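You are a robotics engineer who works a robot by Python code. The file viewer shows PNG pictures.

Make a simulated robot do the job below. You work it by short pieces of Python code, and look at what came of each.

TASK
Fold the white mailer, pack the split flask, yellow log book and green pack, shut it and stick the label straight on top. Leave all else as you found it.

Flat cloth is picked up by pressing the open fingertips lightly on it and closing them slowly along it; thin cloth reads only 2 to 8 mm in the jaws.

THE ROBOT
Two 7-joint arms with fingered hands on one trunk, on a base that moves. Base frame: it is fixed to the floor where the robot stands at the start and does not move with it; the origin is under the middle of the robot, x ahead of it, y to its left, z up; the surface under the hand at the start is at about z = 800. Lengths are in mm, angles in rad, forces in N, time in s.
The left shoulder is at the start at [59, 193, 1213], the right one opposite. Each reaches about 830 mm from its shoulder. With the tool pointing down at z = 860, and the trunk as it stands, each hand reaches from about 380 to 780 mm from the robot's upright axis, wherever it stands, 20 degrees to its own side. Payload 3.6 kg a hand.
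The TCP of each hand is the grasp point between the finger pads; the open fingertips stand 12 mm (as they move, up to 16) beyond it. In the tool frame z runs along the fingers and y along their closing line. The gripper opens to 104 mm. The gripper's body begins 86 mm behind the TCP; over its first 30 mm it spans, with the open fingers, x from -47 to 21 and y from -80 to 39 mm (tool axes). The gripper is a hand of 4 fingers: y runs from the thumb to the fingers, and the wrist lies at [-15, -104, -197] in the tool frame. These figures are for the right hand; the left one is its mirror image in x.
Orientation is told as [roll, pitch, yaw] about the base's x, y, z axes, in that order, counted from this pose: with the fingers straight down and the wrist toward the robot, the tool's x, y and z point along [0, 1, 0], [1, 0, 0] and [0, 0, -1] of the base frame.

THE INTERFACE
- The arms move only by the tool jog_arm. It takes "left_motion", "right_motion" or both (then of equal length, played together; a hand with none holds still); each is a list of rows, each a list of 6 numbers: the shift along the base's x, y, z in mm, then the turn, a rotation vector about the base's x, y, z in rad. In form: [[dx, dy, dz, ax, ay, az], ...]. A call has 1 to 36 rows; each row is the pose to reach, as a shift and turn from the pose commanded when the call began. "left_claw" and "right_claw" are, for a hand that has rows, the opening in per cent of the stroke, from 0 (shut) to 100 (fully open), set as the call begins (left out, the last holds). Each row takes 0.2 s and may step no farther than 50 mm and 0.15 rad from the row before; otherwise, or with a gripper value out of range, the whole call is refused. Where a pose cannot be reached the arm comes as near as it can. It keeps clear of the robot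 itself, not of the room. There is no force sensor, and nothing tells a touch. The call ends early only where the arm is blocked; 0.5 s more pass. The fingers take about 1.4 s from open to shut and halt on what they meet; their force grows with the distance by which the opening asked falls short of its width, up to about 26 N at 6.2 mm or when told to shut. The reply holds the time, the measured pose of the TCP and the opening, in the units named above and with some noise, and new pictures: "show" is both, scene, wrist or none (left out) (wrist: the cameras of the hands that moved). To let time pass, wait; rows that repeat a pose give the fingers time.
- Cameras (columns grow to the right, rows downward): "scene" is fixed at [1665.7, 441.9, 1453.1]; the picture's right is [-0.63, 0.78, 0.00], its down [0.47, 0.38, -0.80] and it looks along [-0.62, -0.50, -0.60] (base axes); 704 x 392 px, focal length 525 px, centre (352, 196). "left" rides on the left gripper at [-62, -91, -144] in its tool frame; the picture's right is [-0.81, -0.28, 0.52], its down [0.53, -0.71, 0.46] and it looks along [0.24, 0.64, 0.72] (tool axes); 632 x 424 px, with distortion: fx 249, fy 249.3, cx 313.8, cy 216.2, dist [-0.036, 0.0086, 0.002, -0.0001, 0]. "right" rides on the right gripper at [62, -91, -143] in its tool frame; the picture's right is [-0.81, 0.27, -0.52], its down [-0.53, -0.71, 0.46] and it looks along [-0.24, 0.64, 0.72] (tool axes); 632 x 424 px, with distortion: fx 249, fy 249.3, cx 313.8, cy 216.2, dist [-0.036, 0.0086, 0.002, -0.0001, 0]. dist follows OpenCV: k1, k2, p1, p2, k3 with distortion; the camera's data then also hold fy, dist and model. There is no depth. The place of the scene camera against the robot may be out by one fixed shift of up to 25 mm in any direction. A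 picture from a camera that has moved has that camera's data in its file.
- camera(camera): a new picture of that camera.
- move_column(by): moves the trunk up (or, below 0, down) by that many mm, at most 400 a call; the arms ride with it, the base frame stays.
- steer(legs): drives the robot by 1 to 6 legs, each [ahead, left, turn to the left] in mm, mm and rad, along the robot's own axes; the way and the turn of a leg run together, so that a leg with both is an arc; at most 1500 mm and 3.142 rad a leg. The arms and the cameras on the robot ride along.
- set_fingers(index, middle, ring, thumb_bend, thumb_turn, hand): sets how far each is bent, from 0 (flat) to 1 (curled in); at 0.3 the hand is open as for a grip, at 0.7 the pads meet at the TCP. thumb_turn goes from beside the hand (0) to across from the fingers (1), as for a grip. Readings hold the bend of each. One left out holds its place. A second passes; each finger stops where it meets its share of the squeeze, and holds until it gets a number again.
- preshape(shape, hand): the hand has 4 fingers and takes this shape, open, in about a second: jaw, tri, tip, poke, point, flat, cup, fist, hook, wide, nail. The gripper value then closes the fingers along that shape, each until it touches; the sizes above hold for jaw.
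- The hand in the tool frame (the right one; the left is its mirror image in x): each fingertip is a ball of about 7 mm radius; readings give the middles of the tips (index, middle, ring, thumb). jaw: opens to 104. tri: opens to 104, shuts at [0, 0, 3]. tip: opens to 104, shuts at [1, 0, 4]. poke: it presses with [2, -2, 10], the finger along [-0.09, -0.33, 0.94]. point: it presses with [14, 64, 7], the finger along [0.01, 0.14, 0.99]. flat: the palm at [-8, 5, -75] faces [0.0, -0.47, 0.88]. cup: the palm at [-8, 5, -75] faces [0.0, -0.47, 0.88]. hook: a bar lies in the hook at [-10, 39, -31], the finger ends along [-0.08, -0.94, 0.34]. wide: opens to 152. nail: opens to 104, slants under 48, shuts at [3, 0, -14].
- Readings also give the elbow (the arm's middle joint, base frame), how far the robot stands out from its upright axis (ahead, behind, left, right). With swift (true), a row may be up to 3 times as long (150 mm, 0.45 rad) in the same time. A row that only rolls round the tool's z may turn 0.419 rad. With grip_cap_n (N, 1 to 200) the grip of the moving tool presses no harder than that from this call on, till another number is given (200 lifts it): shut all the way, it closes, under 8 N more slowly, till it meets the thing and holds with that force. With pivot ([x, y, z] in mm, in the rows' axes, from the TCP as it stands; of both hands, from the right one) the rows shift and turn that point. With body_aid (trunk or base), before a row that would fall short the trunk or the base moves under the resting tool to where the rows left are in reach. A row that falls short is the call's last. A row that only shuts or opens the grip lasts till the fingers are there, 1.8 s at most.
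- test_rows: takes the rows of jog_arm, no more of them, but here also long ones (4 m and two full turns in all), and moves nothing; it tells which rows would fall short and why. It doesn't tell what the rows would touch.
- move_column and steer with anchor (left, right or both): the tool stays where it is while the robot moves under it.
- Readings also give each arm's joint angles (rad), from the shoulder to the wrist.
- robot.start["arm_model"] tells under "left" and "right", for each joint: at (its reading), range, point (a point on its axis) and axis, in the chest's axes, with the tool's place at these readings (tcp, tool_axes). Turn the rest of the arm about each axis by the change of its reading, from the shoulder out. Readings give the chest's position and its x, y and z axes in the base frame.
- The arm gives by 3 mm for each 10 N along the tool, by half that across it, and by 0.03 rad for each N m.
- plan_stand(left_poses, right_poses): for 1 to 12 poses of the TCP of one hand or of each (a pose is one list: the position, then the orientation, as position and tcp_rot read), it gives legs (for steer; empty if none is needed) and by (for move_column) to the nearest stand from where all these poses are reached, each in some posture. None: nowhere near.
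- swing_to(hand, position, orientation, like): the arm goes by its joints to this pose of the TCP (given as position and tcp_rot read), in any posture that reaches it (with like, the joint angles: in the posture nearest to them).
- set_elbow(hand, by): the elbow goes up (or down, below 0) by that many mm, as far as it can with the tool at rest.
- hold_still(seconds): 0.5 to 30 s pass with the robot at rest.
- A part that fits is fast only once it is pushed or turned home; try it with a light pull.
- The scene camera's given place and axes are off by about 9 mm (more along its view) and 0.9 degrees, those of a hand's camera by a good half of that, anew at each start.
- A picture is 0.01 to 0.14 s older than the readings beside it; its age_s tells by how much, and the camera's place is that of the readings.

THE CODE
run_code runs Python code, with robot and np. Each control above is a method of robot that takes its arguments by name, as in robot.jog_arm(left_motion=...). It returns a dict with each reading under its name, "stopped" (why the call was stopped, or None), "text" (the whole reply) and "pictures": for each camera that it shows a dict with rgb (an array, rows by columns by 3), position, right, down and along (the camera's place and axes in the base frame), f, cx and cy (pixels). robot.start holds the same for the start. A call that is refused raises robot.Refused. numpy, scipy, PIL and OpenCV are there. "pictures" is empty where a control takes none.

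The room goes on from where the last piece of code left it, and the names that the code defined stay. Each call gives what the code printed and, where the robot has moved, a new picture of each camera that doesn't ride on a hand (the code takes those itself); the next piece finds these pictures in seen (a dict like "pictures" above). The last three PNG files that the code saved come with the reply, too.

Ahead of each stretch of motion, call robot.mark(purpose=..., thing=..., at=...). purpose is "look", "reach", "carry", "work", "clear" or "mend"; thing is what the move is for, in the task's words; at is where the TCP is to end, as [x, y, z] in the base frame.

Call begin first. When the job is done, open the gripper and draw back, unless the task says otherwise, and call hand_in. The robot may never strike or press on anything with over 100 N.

Request:
begin()

```text
The code runs in /workdir/runs/start0.
time: 0.0
left_position: [405.1, 259.6, 912.8]
left_tcp_rot: [0.001, -0.001, -0.001]
left_gripper_width: 103.6
left_shape: jaw
left_bend: [0.3, 0.3, 0.3, 0.3, 0.97]
left_fingertips: [[-7.0, 57.8, 2.8], [10.9, 59.3, 4.1], [28.2, 60.0, 0.7], [-0.2, -58.6, 2.0]]
left_joint angles: [0.386, 0.422, 0.147, 2.396, 0.424, -1.703, 0.215]
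left_elbow: [78.8, 323.3, 927.4]
right_position: [512.5, -145.1, 981.6]
right_tcp_rot: [0.0, 0.0, 0.0]
right_gripper_width: 103.5
right_shape: jaw
right_bend: [0.3, 0.3, 0.3, 0.3, 0.97]
right_fingertips: [[6.5, 57.5, 2.4], [-11.3, 60.0, 4.5], [-27.9, 58.6, -0.2], [0.5, -59.2, 1.4]]
right_joint angles: [1.323, 0.75, -0.876, 2.094, -2.473, 1.627, -2.166]
right_elbow: [259.6, -388.4, 1077.7]
trunk travel left (down, up): [-443.0, 93.0]
robot x, y, heading: [-1.1, 0.1, 0.0]
stands out: [588.0, 260.0, 391.0, 464.0]
chest position: [40.7, -0.0, 1221.5]
chest axes: [[0.9134, 0.0, -0.407], [0.0, 1.0, 0.0], [0.407, 0.0, 0.9134]]
at 0 s; pictures: scene
```

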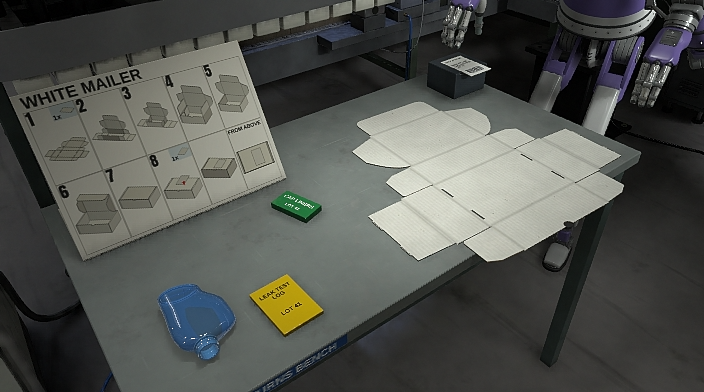

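```python
from PIL import Image
import cv2, json
print(robot.start.keys())
print(robot.start['text'])
print(robot.start['arm_model'])
P={}
for c in ['scene','left','right']:
    r=robot.camera(camera=c)
    p=r['pictures'][c]; P[c]=p
    print(c,{k:v for k,v in p.items() if k!='rgb'})
    im=Image.fromarray(p['rgb']); im=im.resize((im.width*2,im.height*2),Image.LANCZOS); im.save(f'{c}0.png')
```

```text
dict_keys(['stopped', 'text', 'time', 'left_position', 'left_tcp_rot', 'left_gripper_width', 'left_shape', 'left_bend', 'left_fingertips', 'left_joint angles', 'left_elbow', 'right_position', 'right_tcp_rot', 'right_gripper_width', 'right_shape', 'right_bend', 'right_fingertips', 'right_joint angles', 'right_elbow', 'trunk travel left (down, up)', 'robot x, y, heading', 'stands out', 'chest position', 'chest axes', 'pictures', 'arm_model'])
time: 0.0
left_position: [405.1, 259.6, 912.8]
left_tcp_rot: [0.001, -0.001, -0.001]
left_gripper_width: 103.6
left_shape: jaw
left_bend: [0.3, 0.3, 0.3, 0.3, 0.97]
left_fingertips: [[-7.0, 57.8, 2.8], [10.9, 59.3, 4.1], [28.2, 60.0, 0.7], [-0.2, -58.6, 2.0]]
left_joint angles: [0.386, 0.422, 0.147, 2.396, 0.424, -1.703, 0.215]
left_elbow: [78.8, 323.3, 927.4]
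right_position: [512.5, -145.1, 981.6]
right_tcp_rot: [0.0, 0.0, 0.0]
right_gripper_width: 103.5
right_shape: jaw
right_bend: [0.3, 0.3, 0.3, 0.3, 0.97]
right_fingertips: [[6.5, 57.5, 2.4], [-11.3, 60.0, 4.5], [-27.9, 58.6, -0.2], [0.5, -59.2, 1.4]]
right_joint angles: [1.323, 0.75, -0.876, 2.094, -2.473, 1.627, -2.166]
right_elbow: [259.6, -388.4, 1077.7]
trunk travel left (down, up): [-443.0, 93.0]
robot x, y, heading: [-1.1, 0.1, 0.0]
stands out: [588.0, 260.0, 391.0, 464.0]
chest position: [40.7, -0.0, 1221.5]
chest axes: [[0.9134, 0.0, -0.407], [0.0, 1.0, 0.0], [0.407, 0.0, 0.9134]]
{'left': {'at': [0.38502, 0.4222, 0.14696, 2.39651, 0.42342, -1.70274, 0.21415], 'range': [[-1.15192, 2.96706], [-0.40143, 2.56563], [-2.56563, 2.56563], [0.03491, 2.51327], [-2.86234, 2.86234], [-2.00713, 2.00713], [-3.00197, 3.00197]], 'point': [[20.0, 124.6, 0.0], [20.0, 192.6, 0.0], [52.1, 231.0, -79.1], [153.0, 324.3, -251.3], [211.6, 315.9, -174.9], [281.0, 274.7, 3.5], [329.1, 274.7, -23.2]], 'axis': [[0.0, -1.0, 0.0], [0.9268, 0.0, 0.3755], [-0.3426, -0.4098, 0.8454], [0.2879, -0.9024, -0.3207], [-0.3546, 0.2106, -0.911], [-0.1031, -0.9772, -0.1858], [-0.8746, 0.0001, 0.4848]], 'slides': [False, False, False, False, False, False, False], 'tcp': [456.7, 259.6, -134.2], 'tool_axes': [[0.0001, 1.0, -0.0001], [0.9136, 0.0, 0.4067], [0.4067, -0.0001, -0.9136]]}, 'right': {'at': [1.32348, 0.75136, -0.87528, 2.09405, -2.47296, 1.62682, -2.16543], 'range': [[-1.15192, 2.96706], [-0.40143, 2.56563], [-2.56563, 2.56563], [0.03491, 2.51327], [-2.86234, 2.86234], [-2.00713, 2.00713], [-3.00197, 3.00197]], 'point': [[20.0, -124.6, 0.0], [20.0, -192.6, 0.0], [86.3, -256.5, -16.7], [260.5, -389.2, -41.4], [308.5, -322.1, 8.8], [352.0, -160.1, 109.9], [400.1, -160.1, 83.3]], 'axis': [[0.0, -1.0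, 0.0], [-0.2448, 0.0, -0.9696], [0.7085, -0.6826, -0.1789], [-0.2361, -0.4682, 0.8515], [0.222, 0.8271, 0.5164], [-0.4012, 0.5602, -0.7248], [0.8749, 0.0, -0.4843]], 'slides': [False, False, False, False, False, False, False], 'tcp': [527.7, -145.1, -27.7], 'tool_axes': [[0.0, 1.0, -0.0001], [0.9133, 0.0, 0.4072], [0.4072, -0.0001, -0.9133]]}}
scene {'position': array([1665.7,  441.9, 1453.1]), 'right': array([-0.6293,  0.7771,  0.    ]), 'down': array([ 0.4651,  0.3766, -0.8011]), 'along': array([-0.6226, -0.5042, -0.5985]), 'f': 525.1, 'cx': 352.0, 'cy': 196.0, 'age_s': 0.087}
left {'position': array([ 312.8,  196.3, 1058. ]), 'right': array([-0.2743, -0.8102, -0.518 ]), 'down': array([-0.7126,  0.533 , -0.4563]), 'along': array([ 0.6457,  0.2438, -0.7236]), 'f': 249.0, 'cx': 313.8, 'cy': 216.2, 'fy': 249.3, 'dist': array([-0.036 ,  0.0086,  0.002 , -0.0001,  0.    ]), 'model': 'radial', 'age_s': 0.1}
right {'position': array([ 420.6,  -82.6, 1125.6]), 'right': array([ 0.2743, -0.8105,  0.5175]), 'down': array([-0.7136, -0.5323, -0.4553]), 'along': array([ 0.6446, -0.2444, -0.7245]), 'f': 249.0, 'cx': 313.8, 'cy': 216.2, 'fy': 249.3, 'dist': array([-0.036 ,  0.0086,  0.002 , -0.0001,  0.    ]), 'model': 'radial', 'age_s': 0.08}
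at 0 s; pictures: scene0.png, left0.png, right0.png
```

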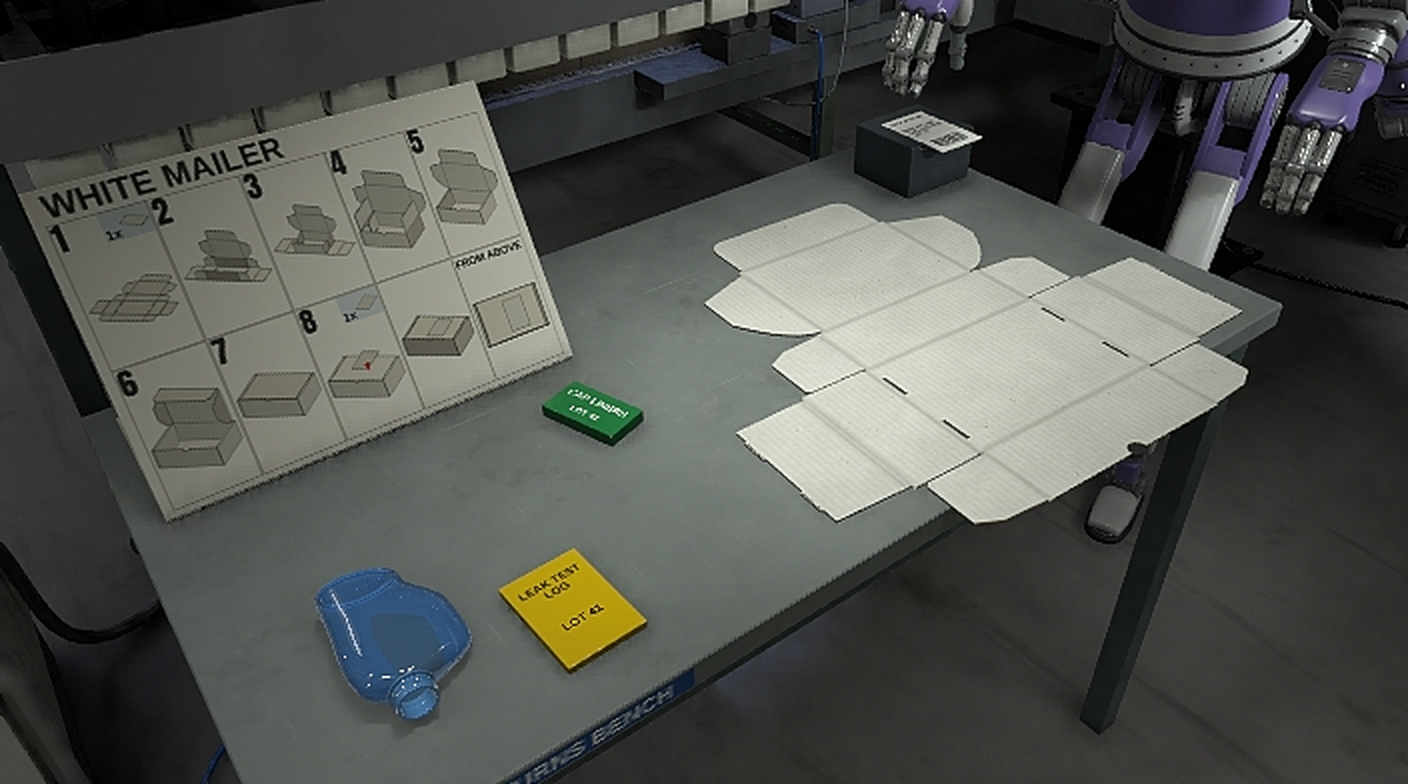

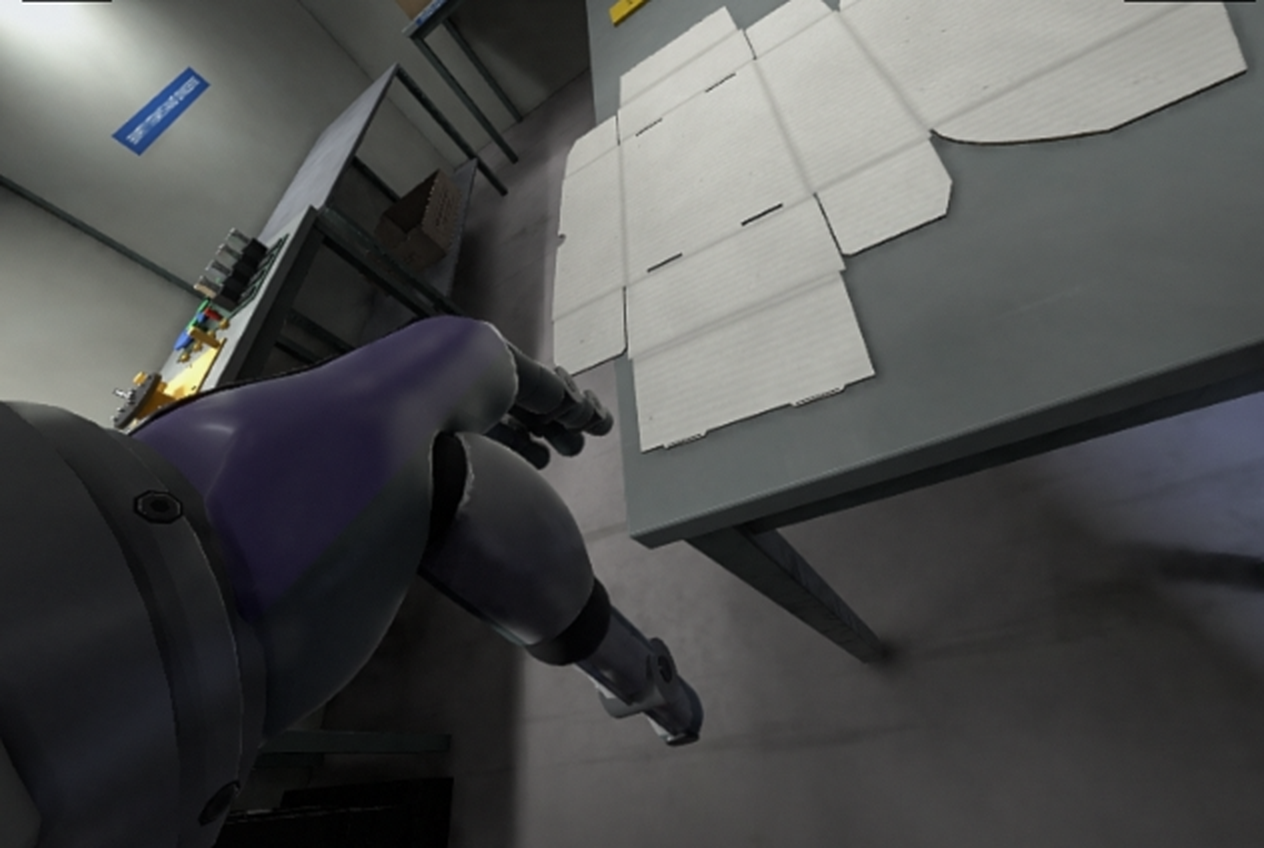

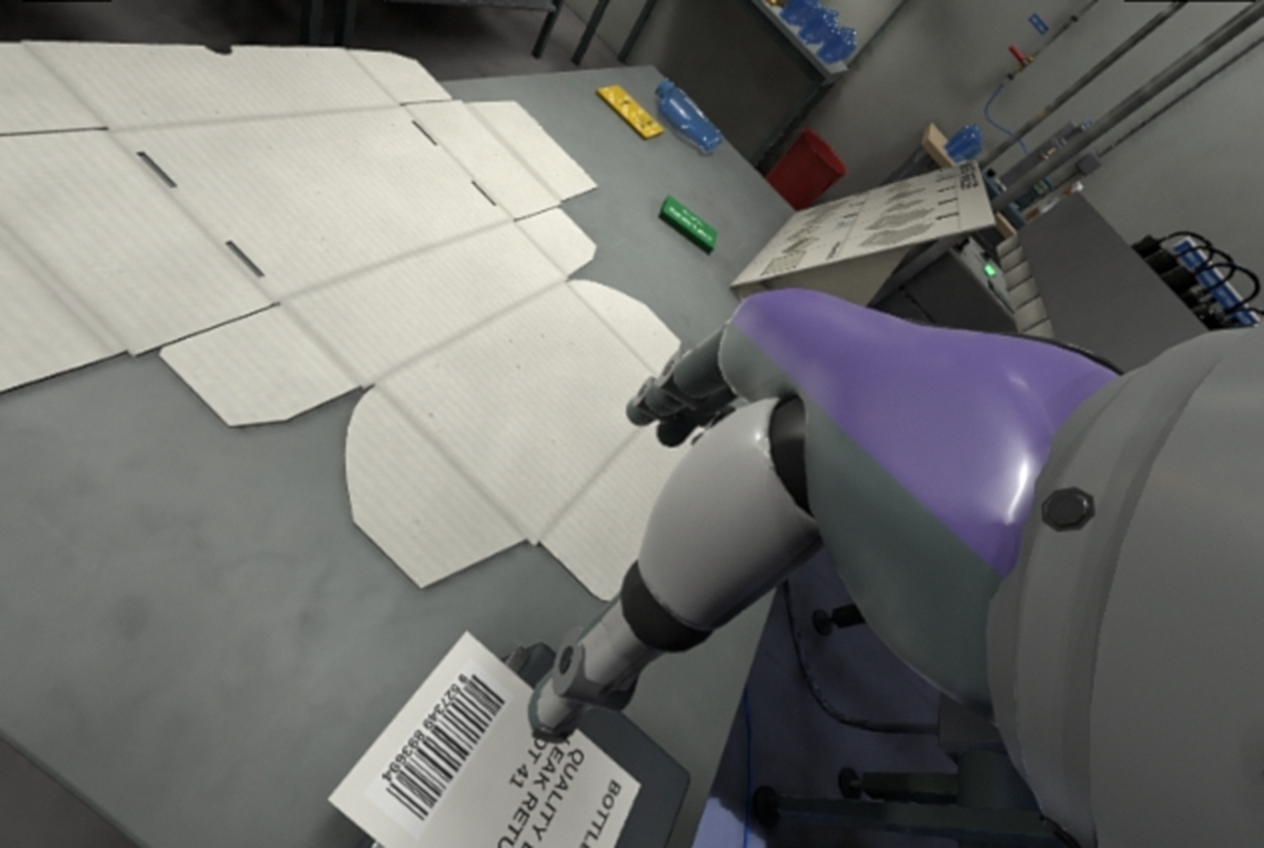

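```python
def avg(c,n=8):
    acc=None
    for i in range(n):
        p=robot.camera(camera=c)['pictures'][c]
        acc=p['rgb'].astype(float) if acc is None else acc+p['rgb']
    p=dict(p); p['rgb']=(acc/n).clip(0,255).astype(np.uint8); return p
S0=avg('scene',12); L0=avg('left',6); R0=avg('right',6)
def crop(p,box,s,name,gain=1.0):
    a=(p['rgb'].astype(float)*gain).clip(0,255).astype(np.uint8)
    im=Image.fromarray(a).crop(box); im=im.resize((int(im.width*s),int(im.height*s)),Image.BICUBIC); im.save(name)
crop(S0,(0,30,300,270),5,'card.png',1.5)
crop(S0,(340,40,650,280),5,'blank.png',1.1)
crop(S0,(140,170,350,380),6,'items.png',1.3)
```

```text
at 0 s; pictures: card.png, blank.png, items.png
```

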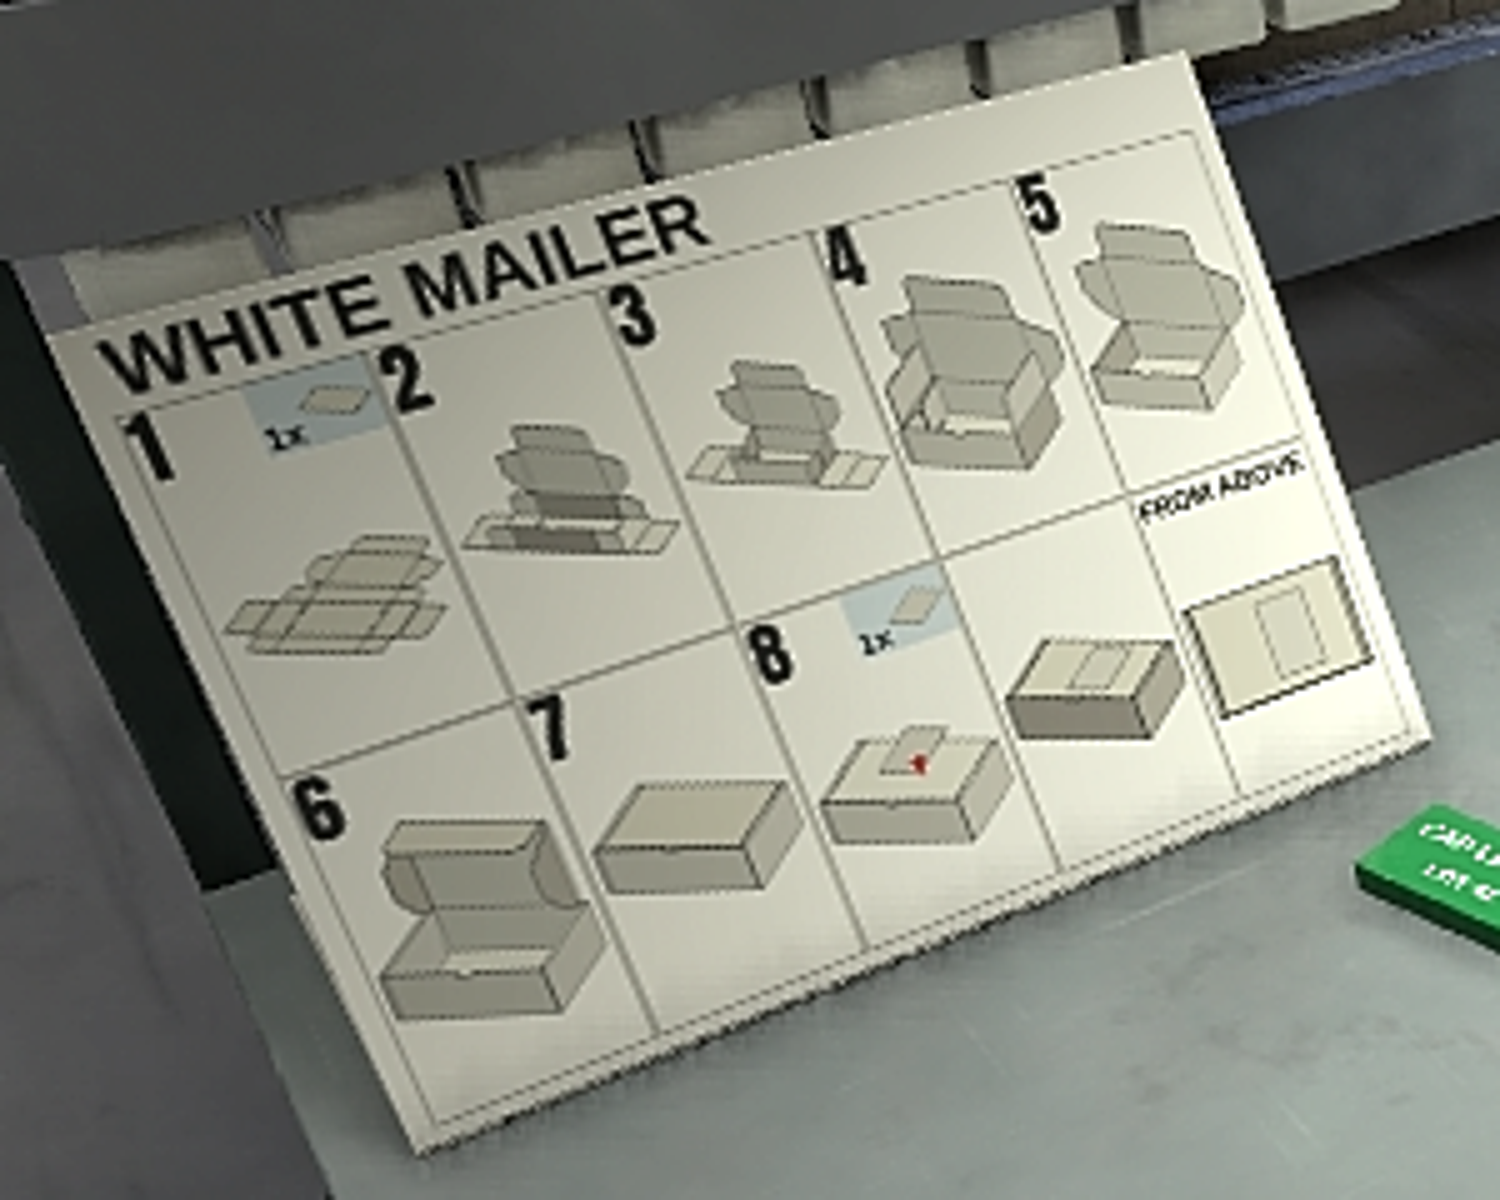

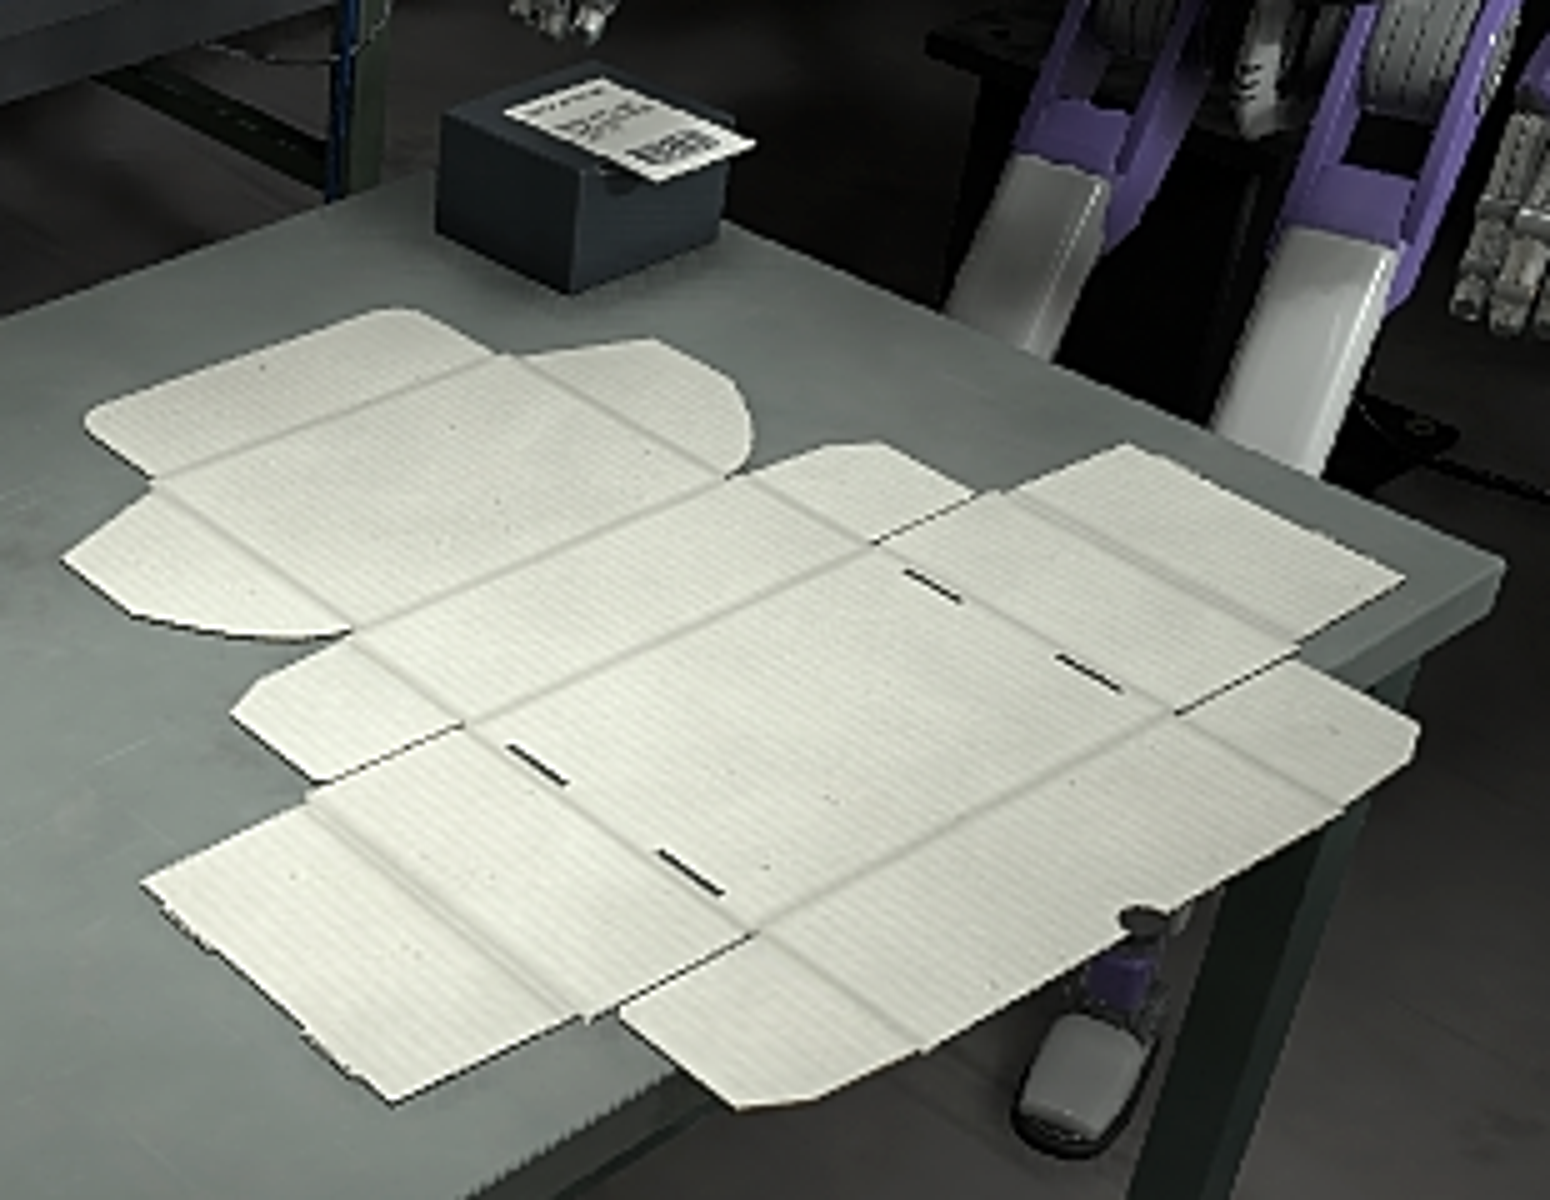

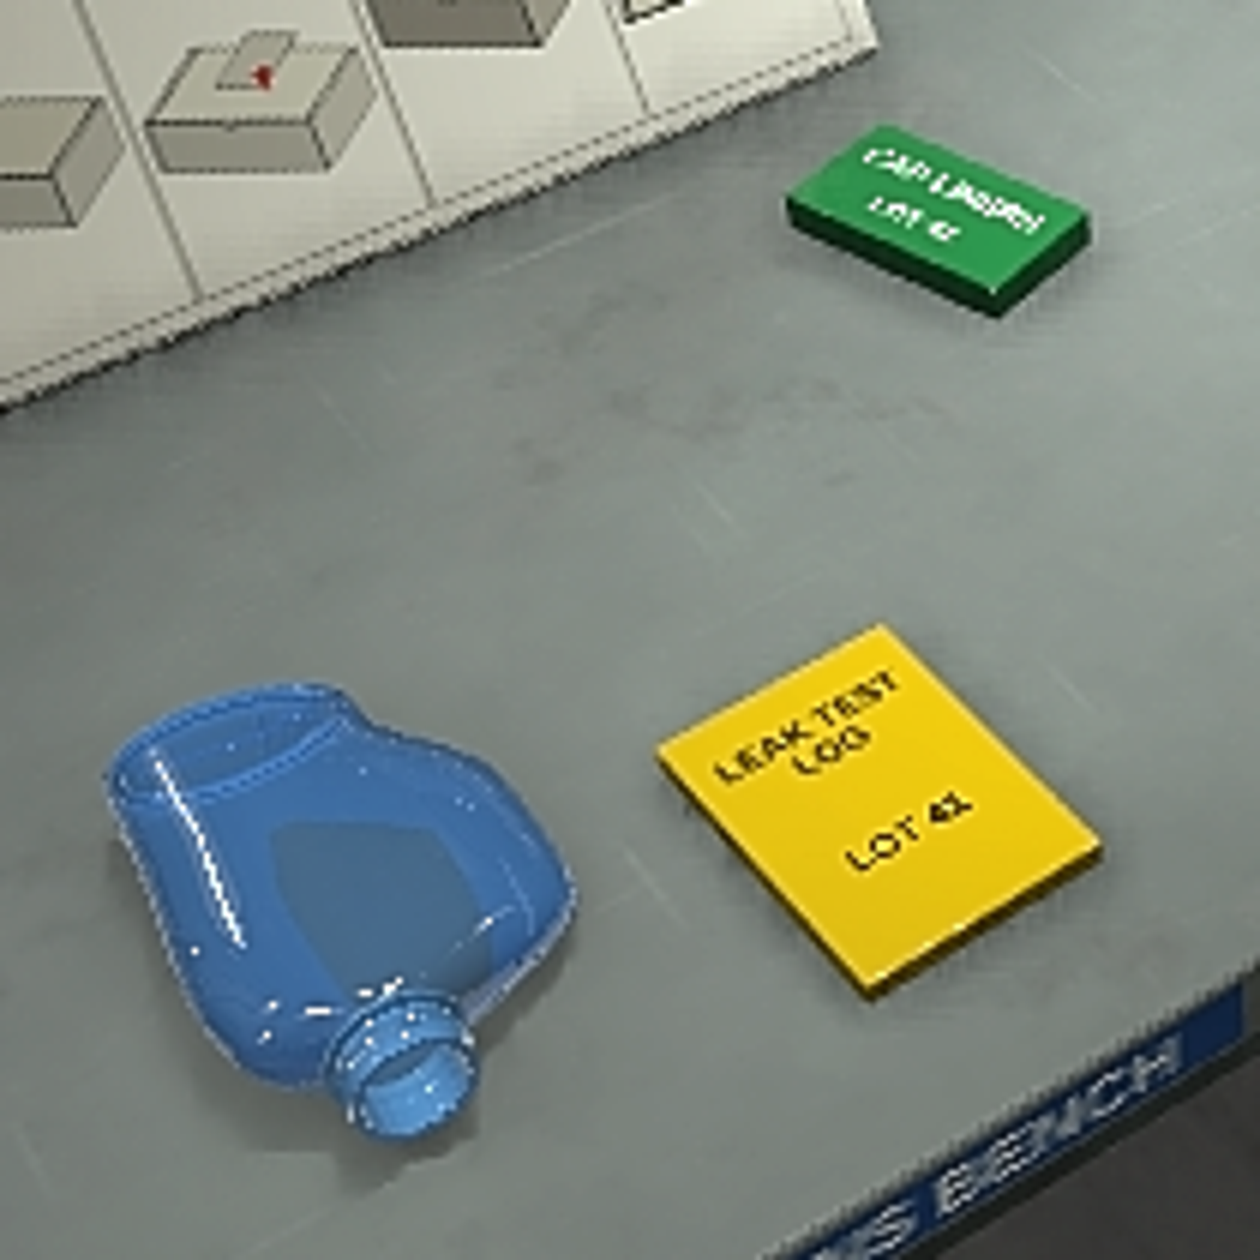

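```python
src=np.float32([[45/5,30+333/5],[1185/5,30+50/5],[1432/5,30+740/5],[420/5,30+1158/5]])-0.5
M=cv2.getPerspectiveTransform(src,np.float32([[0,0],[1800,0],[1800,1200],[0,1200]]))
w=cv2.warpPerspective(S0['rgb'],M,(1800,1200),flags=cv2.INTER_CUBIC)
Image.fromarray((w*1.5).clip(0,255).astype(np.uint8)).save('cardr.png')
def proj(p,X):
    X=np.asarray(X,float); d=X-np.array(p['position'])
    x=d@p['right']; y=d@p['down']; z=d@p['along']
    x=x/z;y=y/z
    if 'dist' in p:
        k1,k2,p1,p2,k3=p['dist']; r2=x*x+y*y
        f=1+k1*r2+k2*r2*r2+k3*r2**3
        x,y=x*f+2*p1*x*y+p2*(r2+2*x*x), y*f+p1*(r2+2*y*y)+2*p2*x*y
    u=p['f']*x+p['cx']; v=p.get('fy',p['f'])*y+p['cy']
    u=np.where(z>0,u,-1e4)
    return np.stack([u,v],-1)
def ray(p,uv):
    x=(uv[0]-p['cx'])/p['f']; y=(uv[1]-p['cy'])/p.get('fy',p['f'])
    if 'dist' in p:
        k1,k2,p1,p2,k3=p['dist']; xd,yd=x,y
        for i in range(30):
            r2=x*x+y*y; f=1+k1*r2+k2*r2*r2+k3*r2**3
            x,y=(xd-(2*p1*x*y+p2*(r2+2*x*x)))/f,(yd-(p1*(r2+2*y*y)+2*p2*x*y))/f
    d=x*np.array(p['right'])+y*np.array(p['down'])+np.array(p['along']); return d/np.linalg.norm(d)
def onz(p,uv,z):
    d=ray(p,uv); o=np.array(p['position']); return o+d*(z-o[2])/d[2]
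def tri(obs):
    A=np.zeros((3,3));b=np.zeros(3)
    for p,uv in obs:
        d=ray(p,uv);Q=np.eye(3)-np.outer(d,d);A+=Q;b+=Q@np.array(p['position'])
    X=np.linalg.solve(A,b)
    return X,[round(float(np.linalg.norm(np.cross(X-np.array(p['position']),ray(p,uv)))),1) for p,uv in obs]
def top(p,z,xr,yr,s,grid=50,gain=1.0):
    # view from the +y side: picture right = -x, picture down = +y
    xs=np.arange(xr[1],xr[0],-1/s); ys=np.arange(yr[0],yr[1],1/s)
    X,Y=np.meshgrid(xs,ys); uv=proj(p,np.stack([X,Y,np.full_like(X,z)],-1)).astype(np.float32)-0.5
    w=cv2.remap(p['rgb'],uv[...,0],uv[...,1],cv2.INTER_CUBIC)
    w=(w*float(gain)).clip(0,255).astype(np.uint8)
    if grid:
        for x in range(int(np.ceil(xr[0]/grid))*grid,int(xr[1]),grid):
            u=int(round((xr[1]-x)*s)); w[::4,u:u+1]=(255,0,0); cv2.putText(w,str(x),(u+2,12),0,0.4,(255,255,0),1)
        for y in range(int(np.ceil(yr[0]/grid))*grid,int(yr[1]),grid):
            v=int(round((y-yr[0])*s)); w[v:v+1,::4]=(255,0,0); cv2.putText(w,str(y),(2,v-2),0,0.4,(255,255,0),1)
    return w
Image.fromarray(top(S0,800,(350,1550),(-450,350),1.3)).save('topS.png')
Image.fromarray(np.hstack([top(L0,802,(380,1050),(-350,350),1.4),top(R0,802,(380,1050),(-350,350),1.4)])).save('topLR.png')
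```

```text
at 0 s; pictures: cardr.png, topS.png, topLR.png
```

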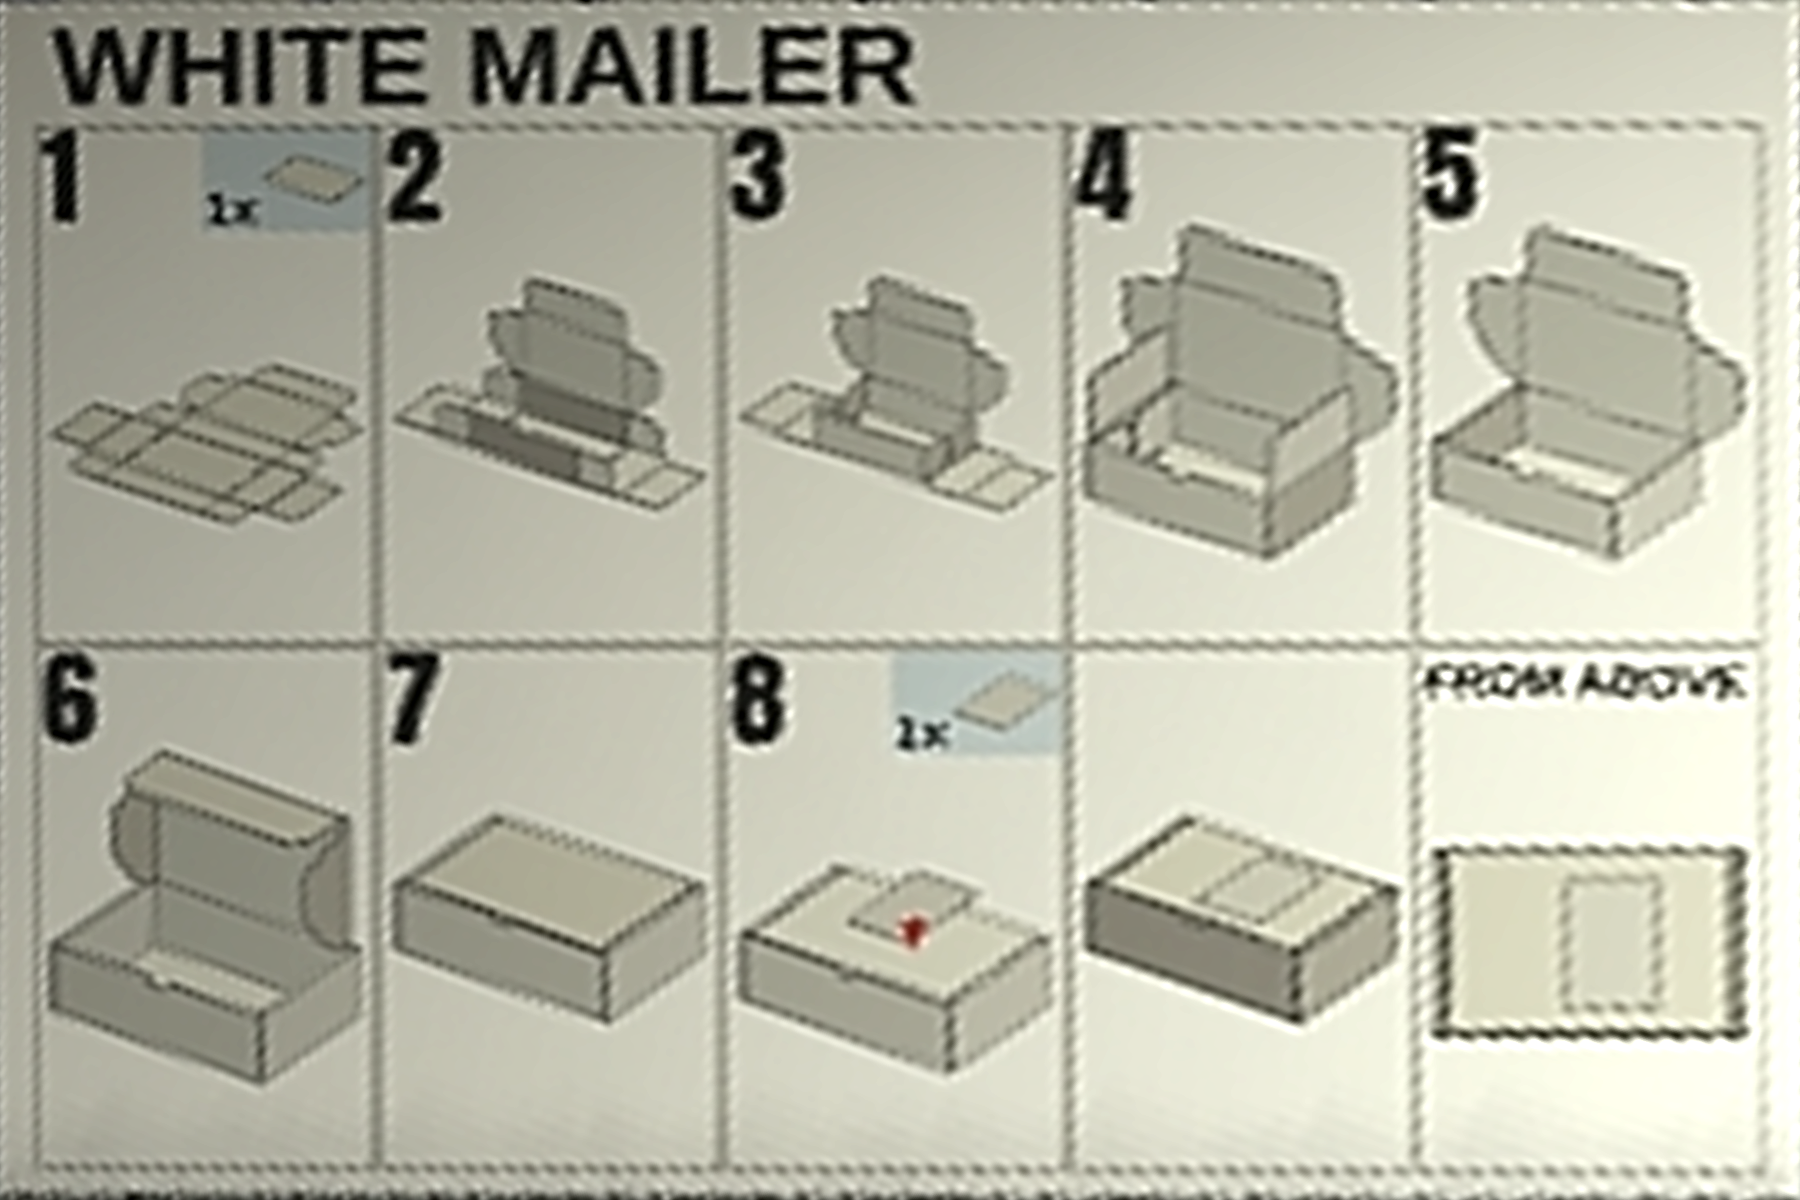

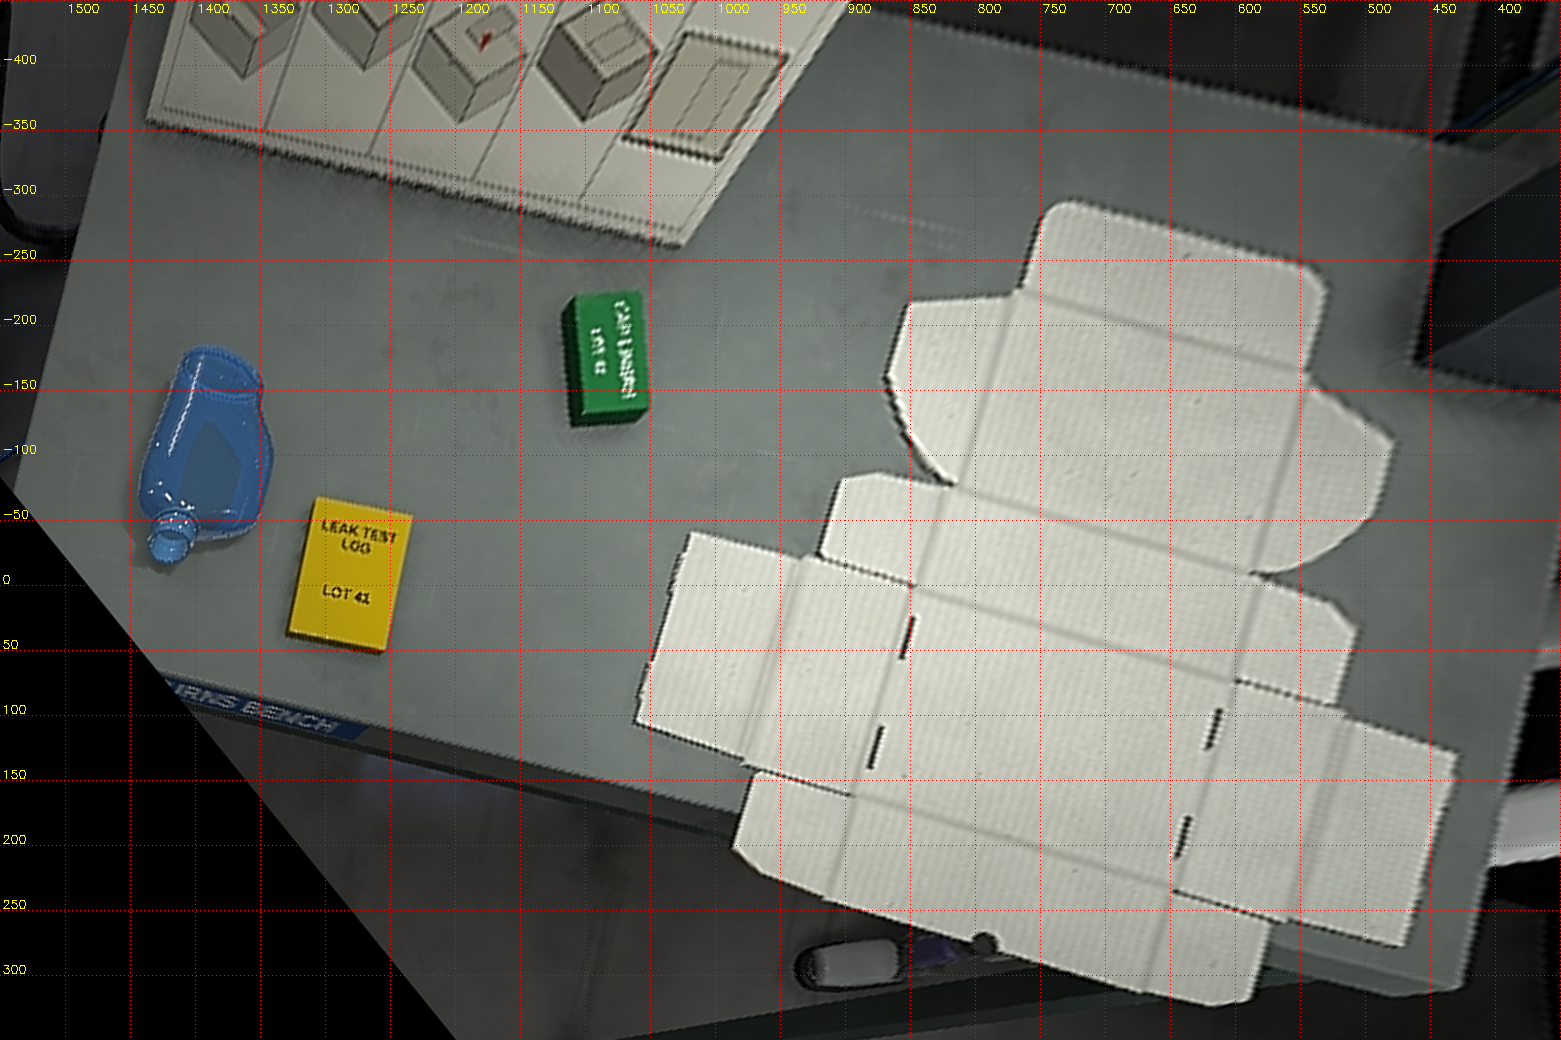

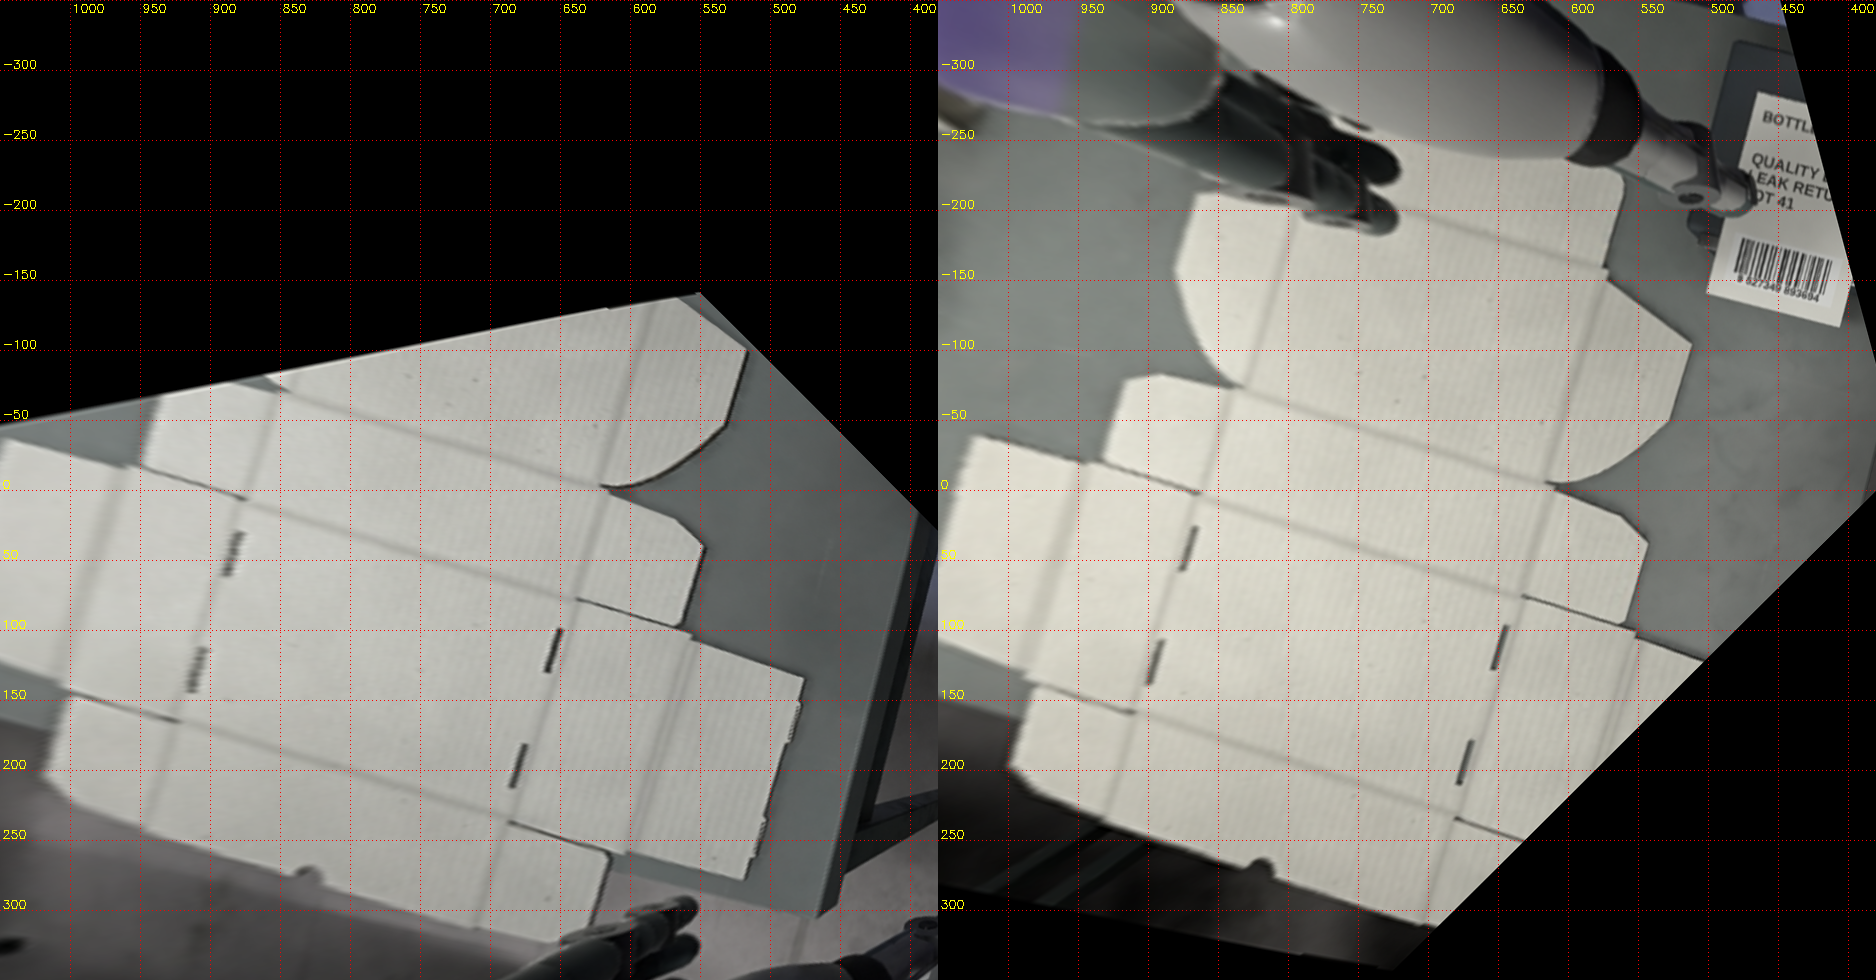

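```python
Image.fromarray(np.hstack([top(L0,0,(-500,2500),(-800,2600),0.3,250,1.6),top(S0,0,(-500,2500),(-800,2600),0.3,250,2.5)])).save('floor.png')
crop(L0,(260,0,632,260),4.5,'l.png')
crop(R0,(0,0,372,320),4.5,'r.png')
```

```text
at 0 s; pictures: floor.png, l.png, r.png
```

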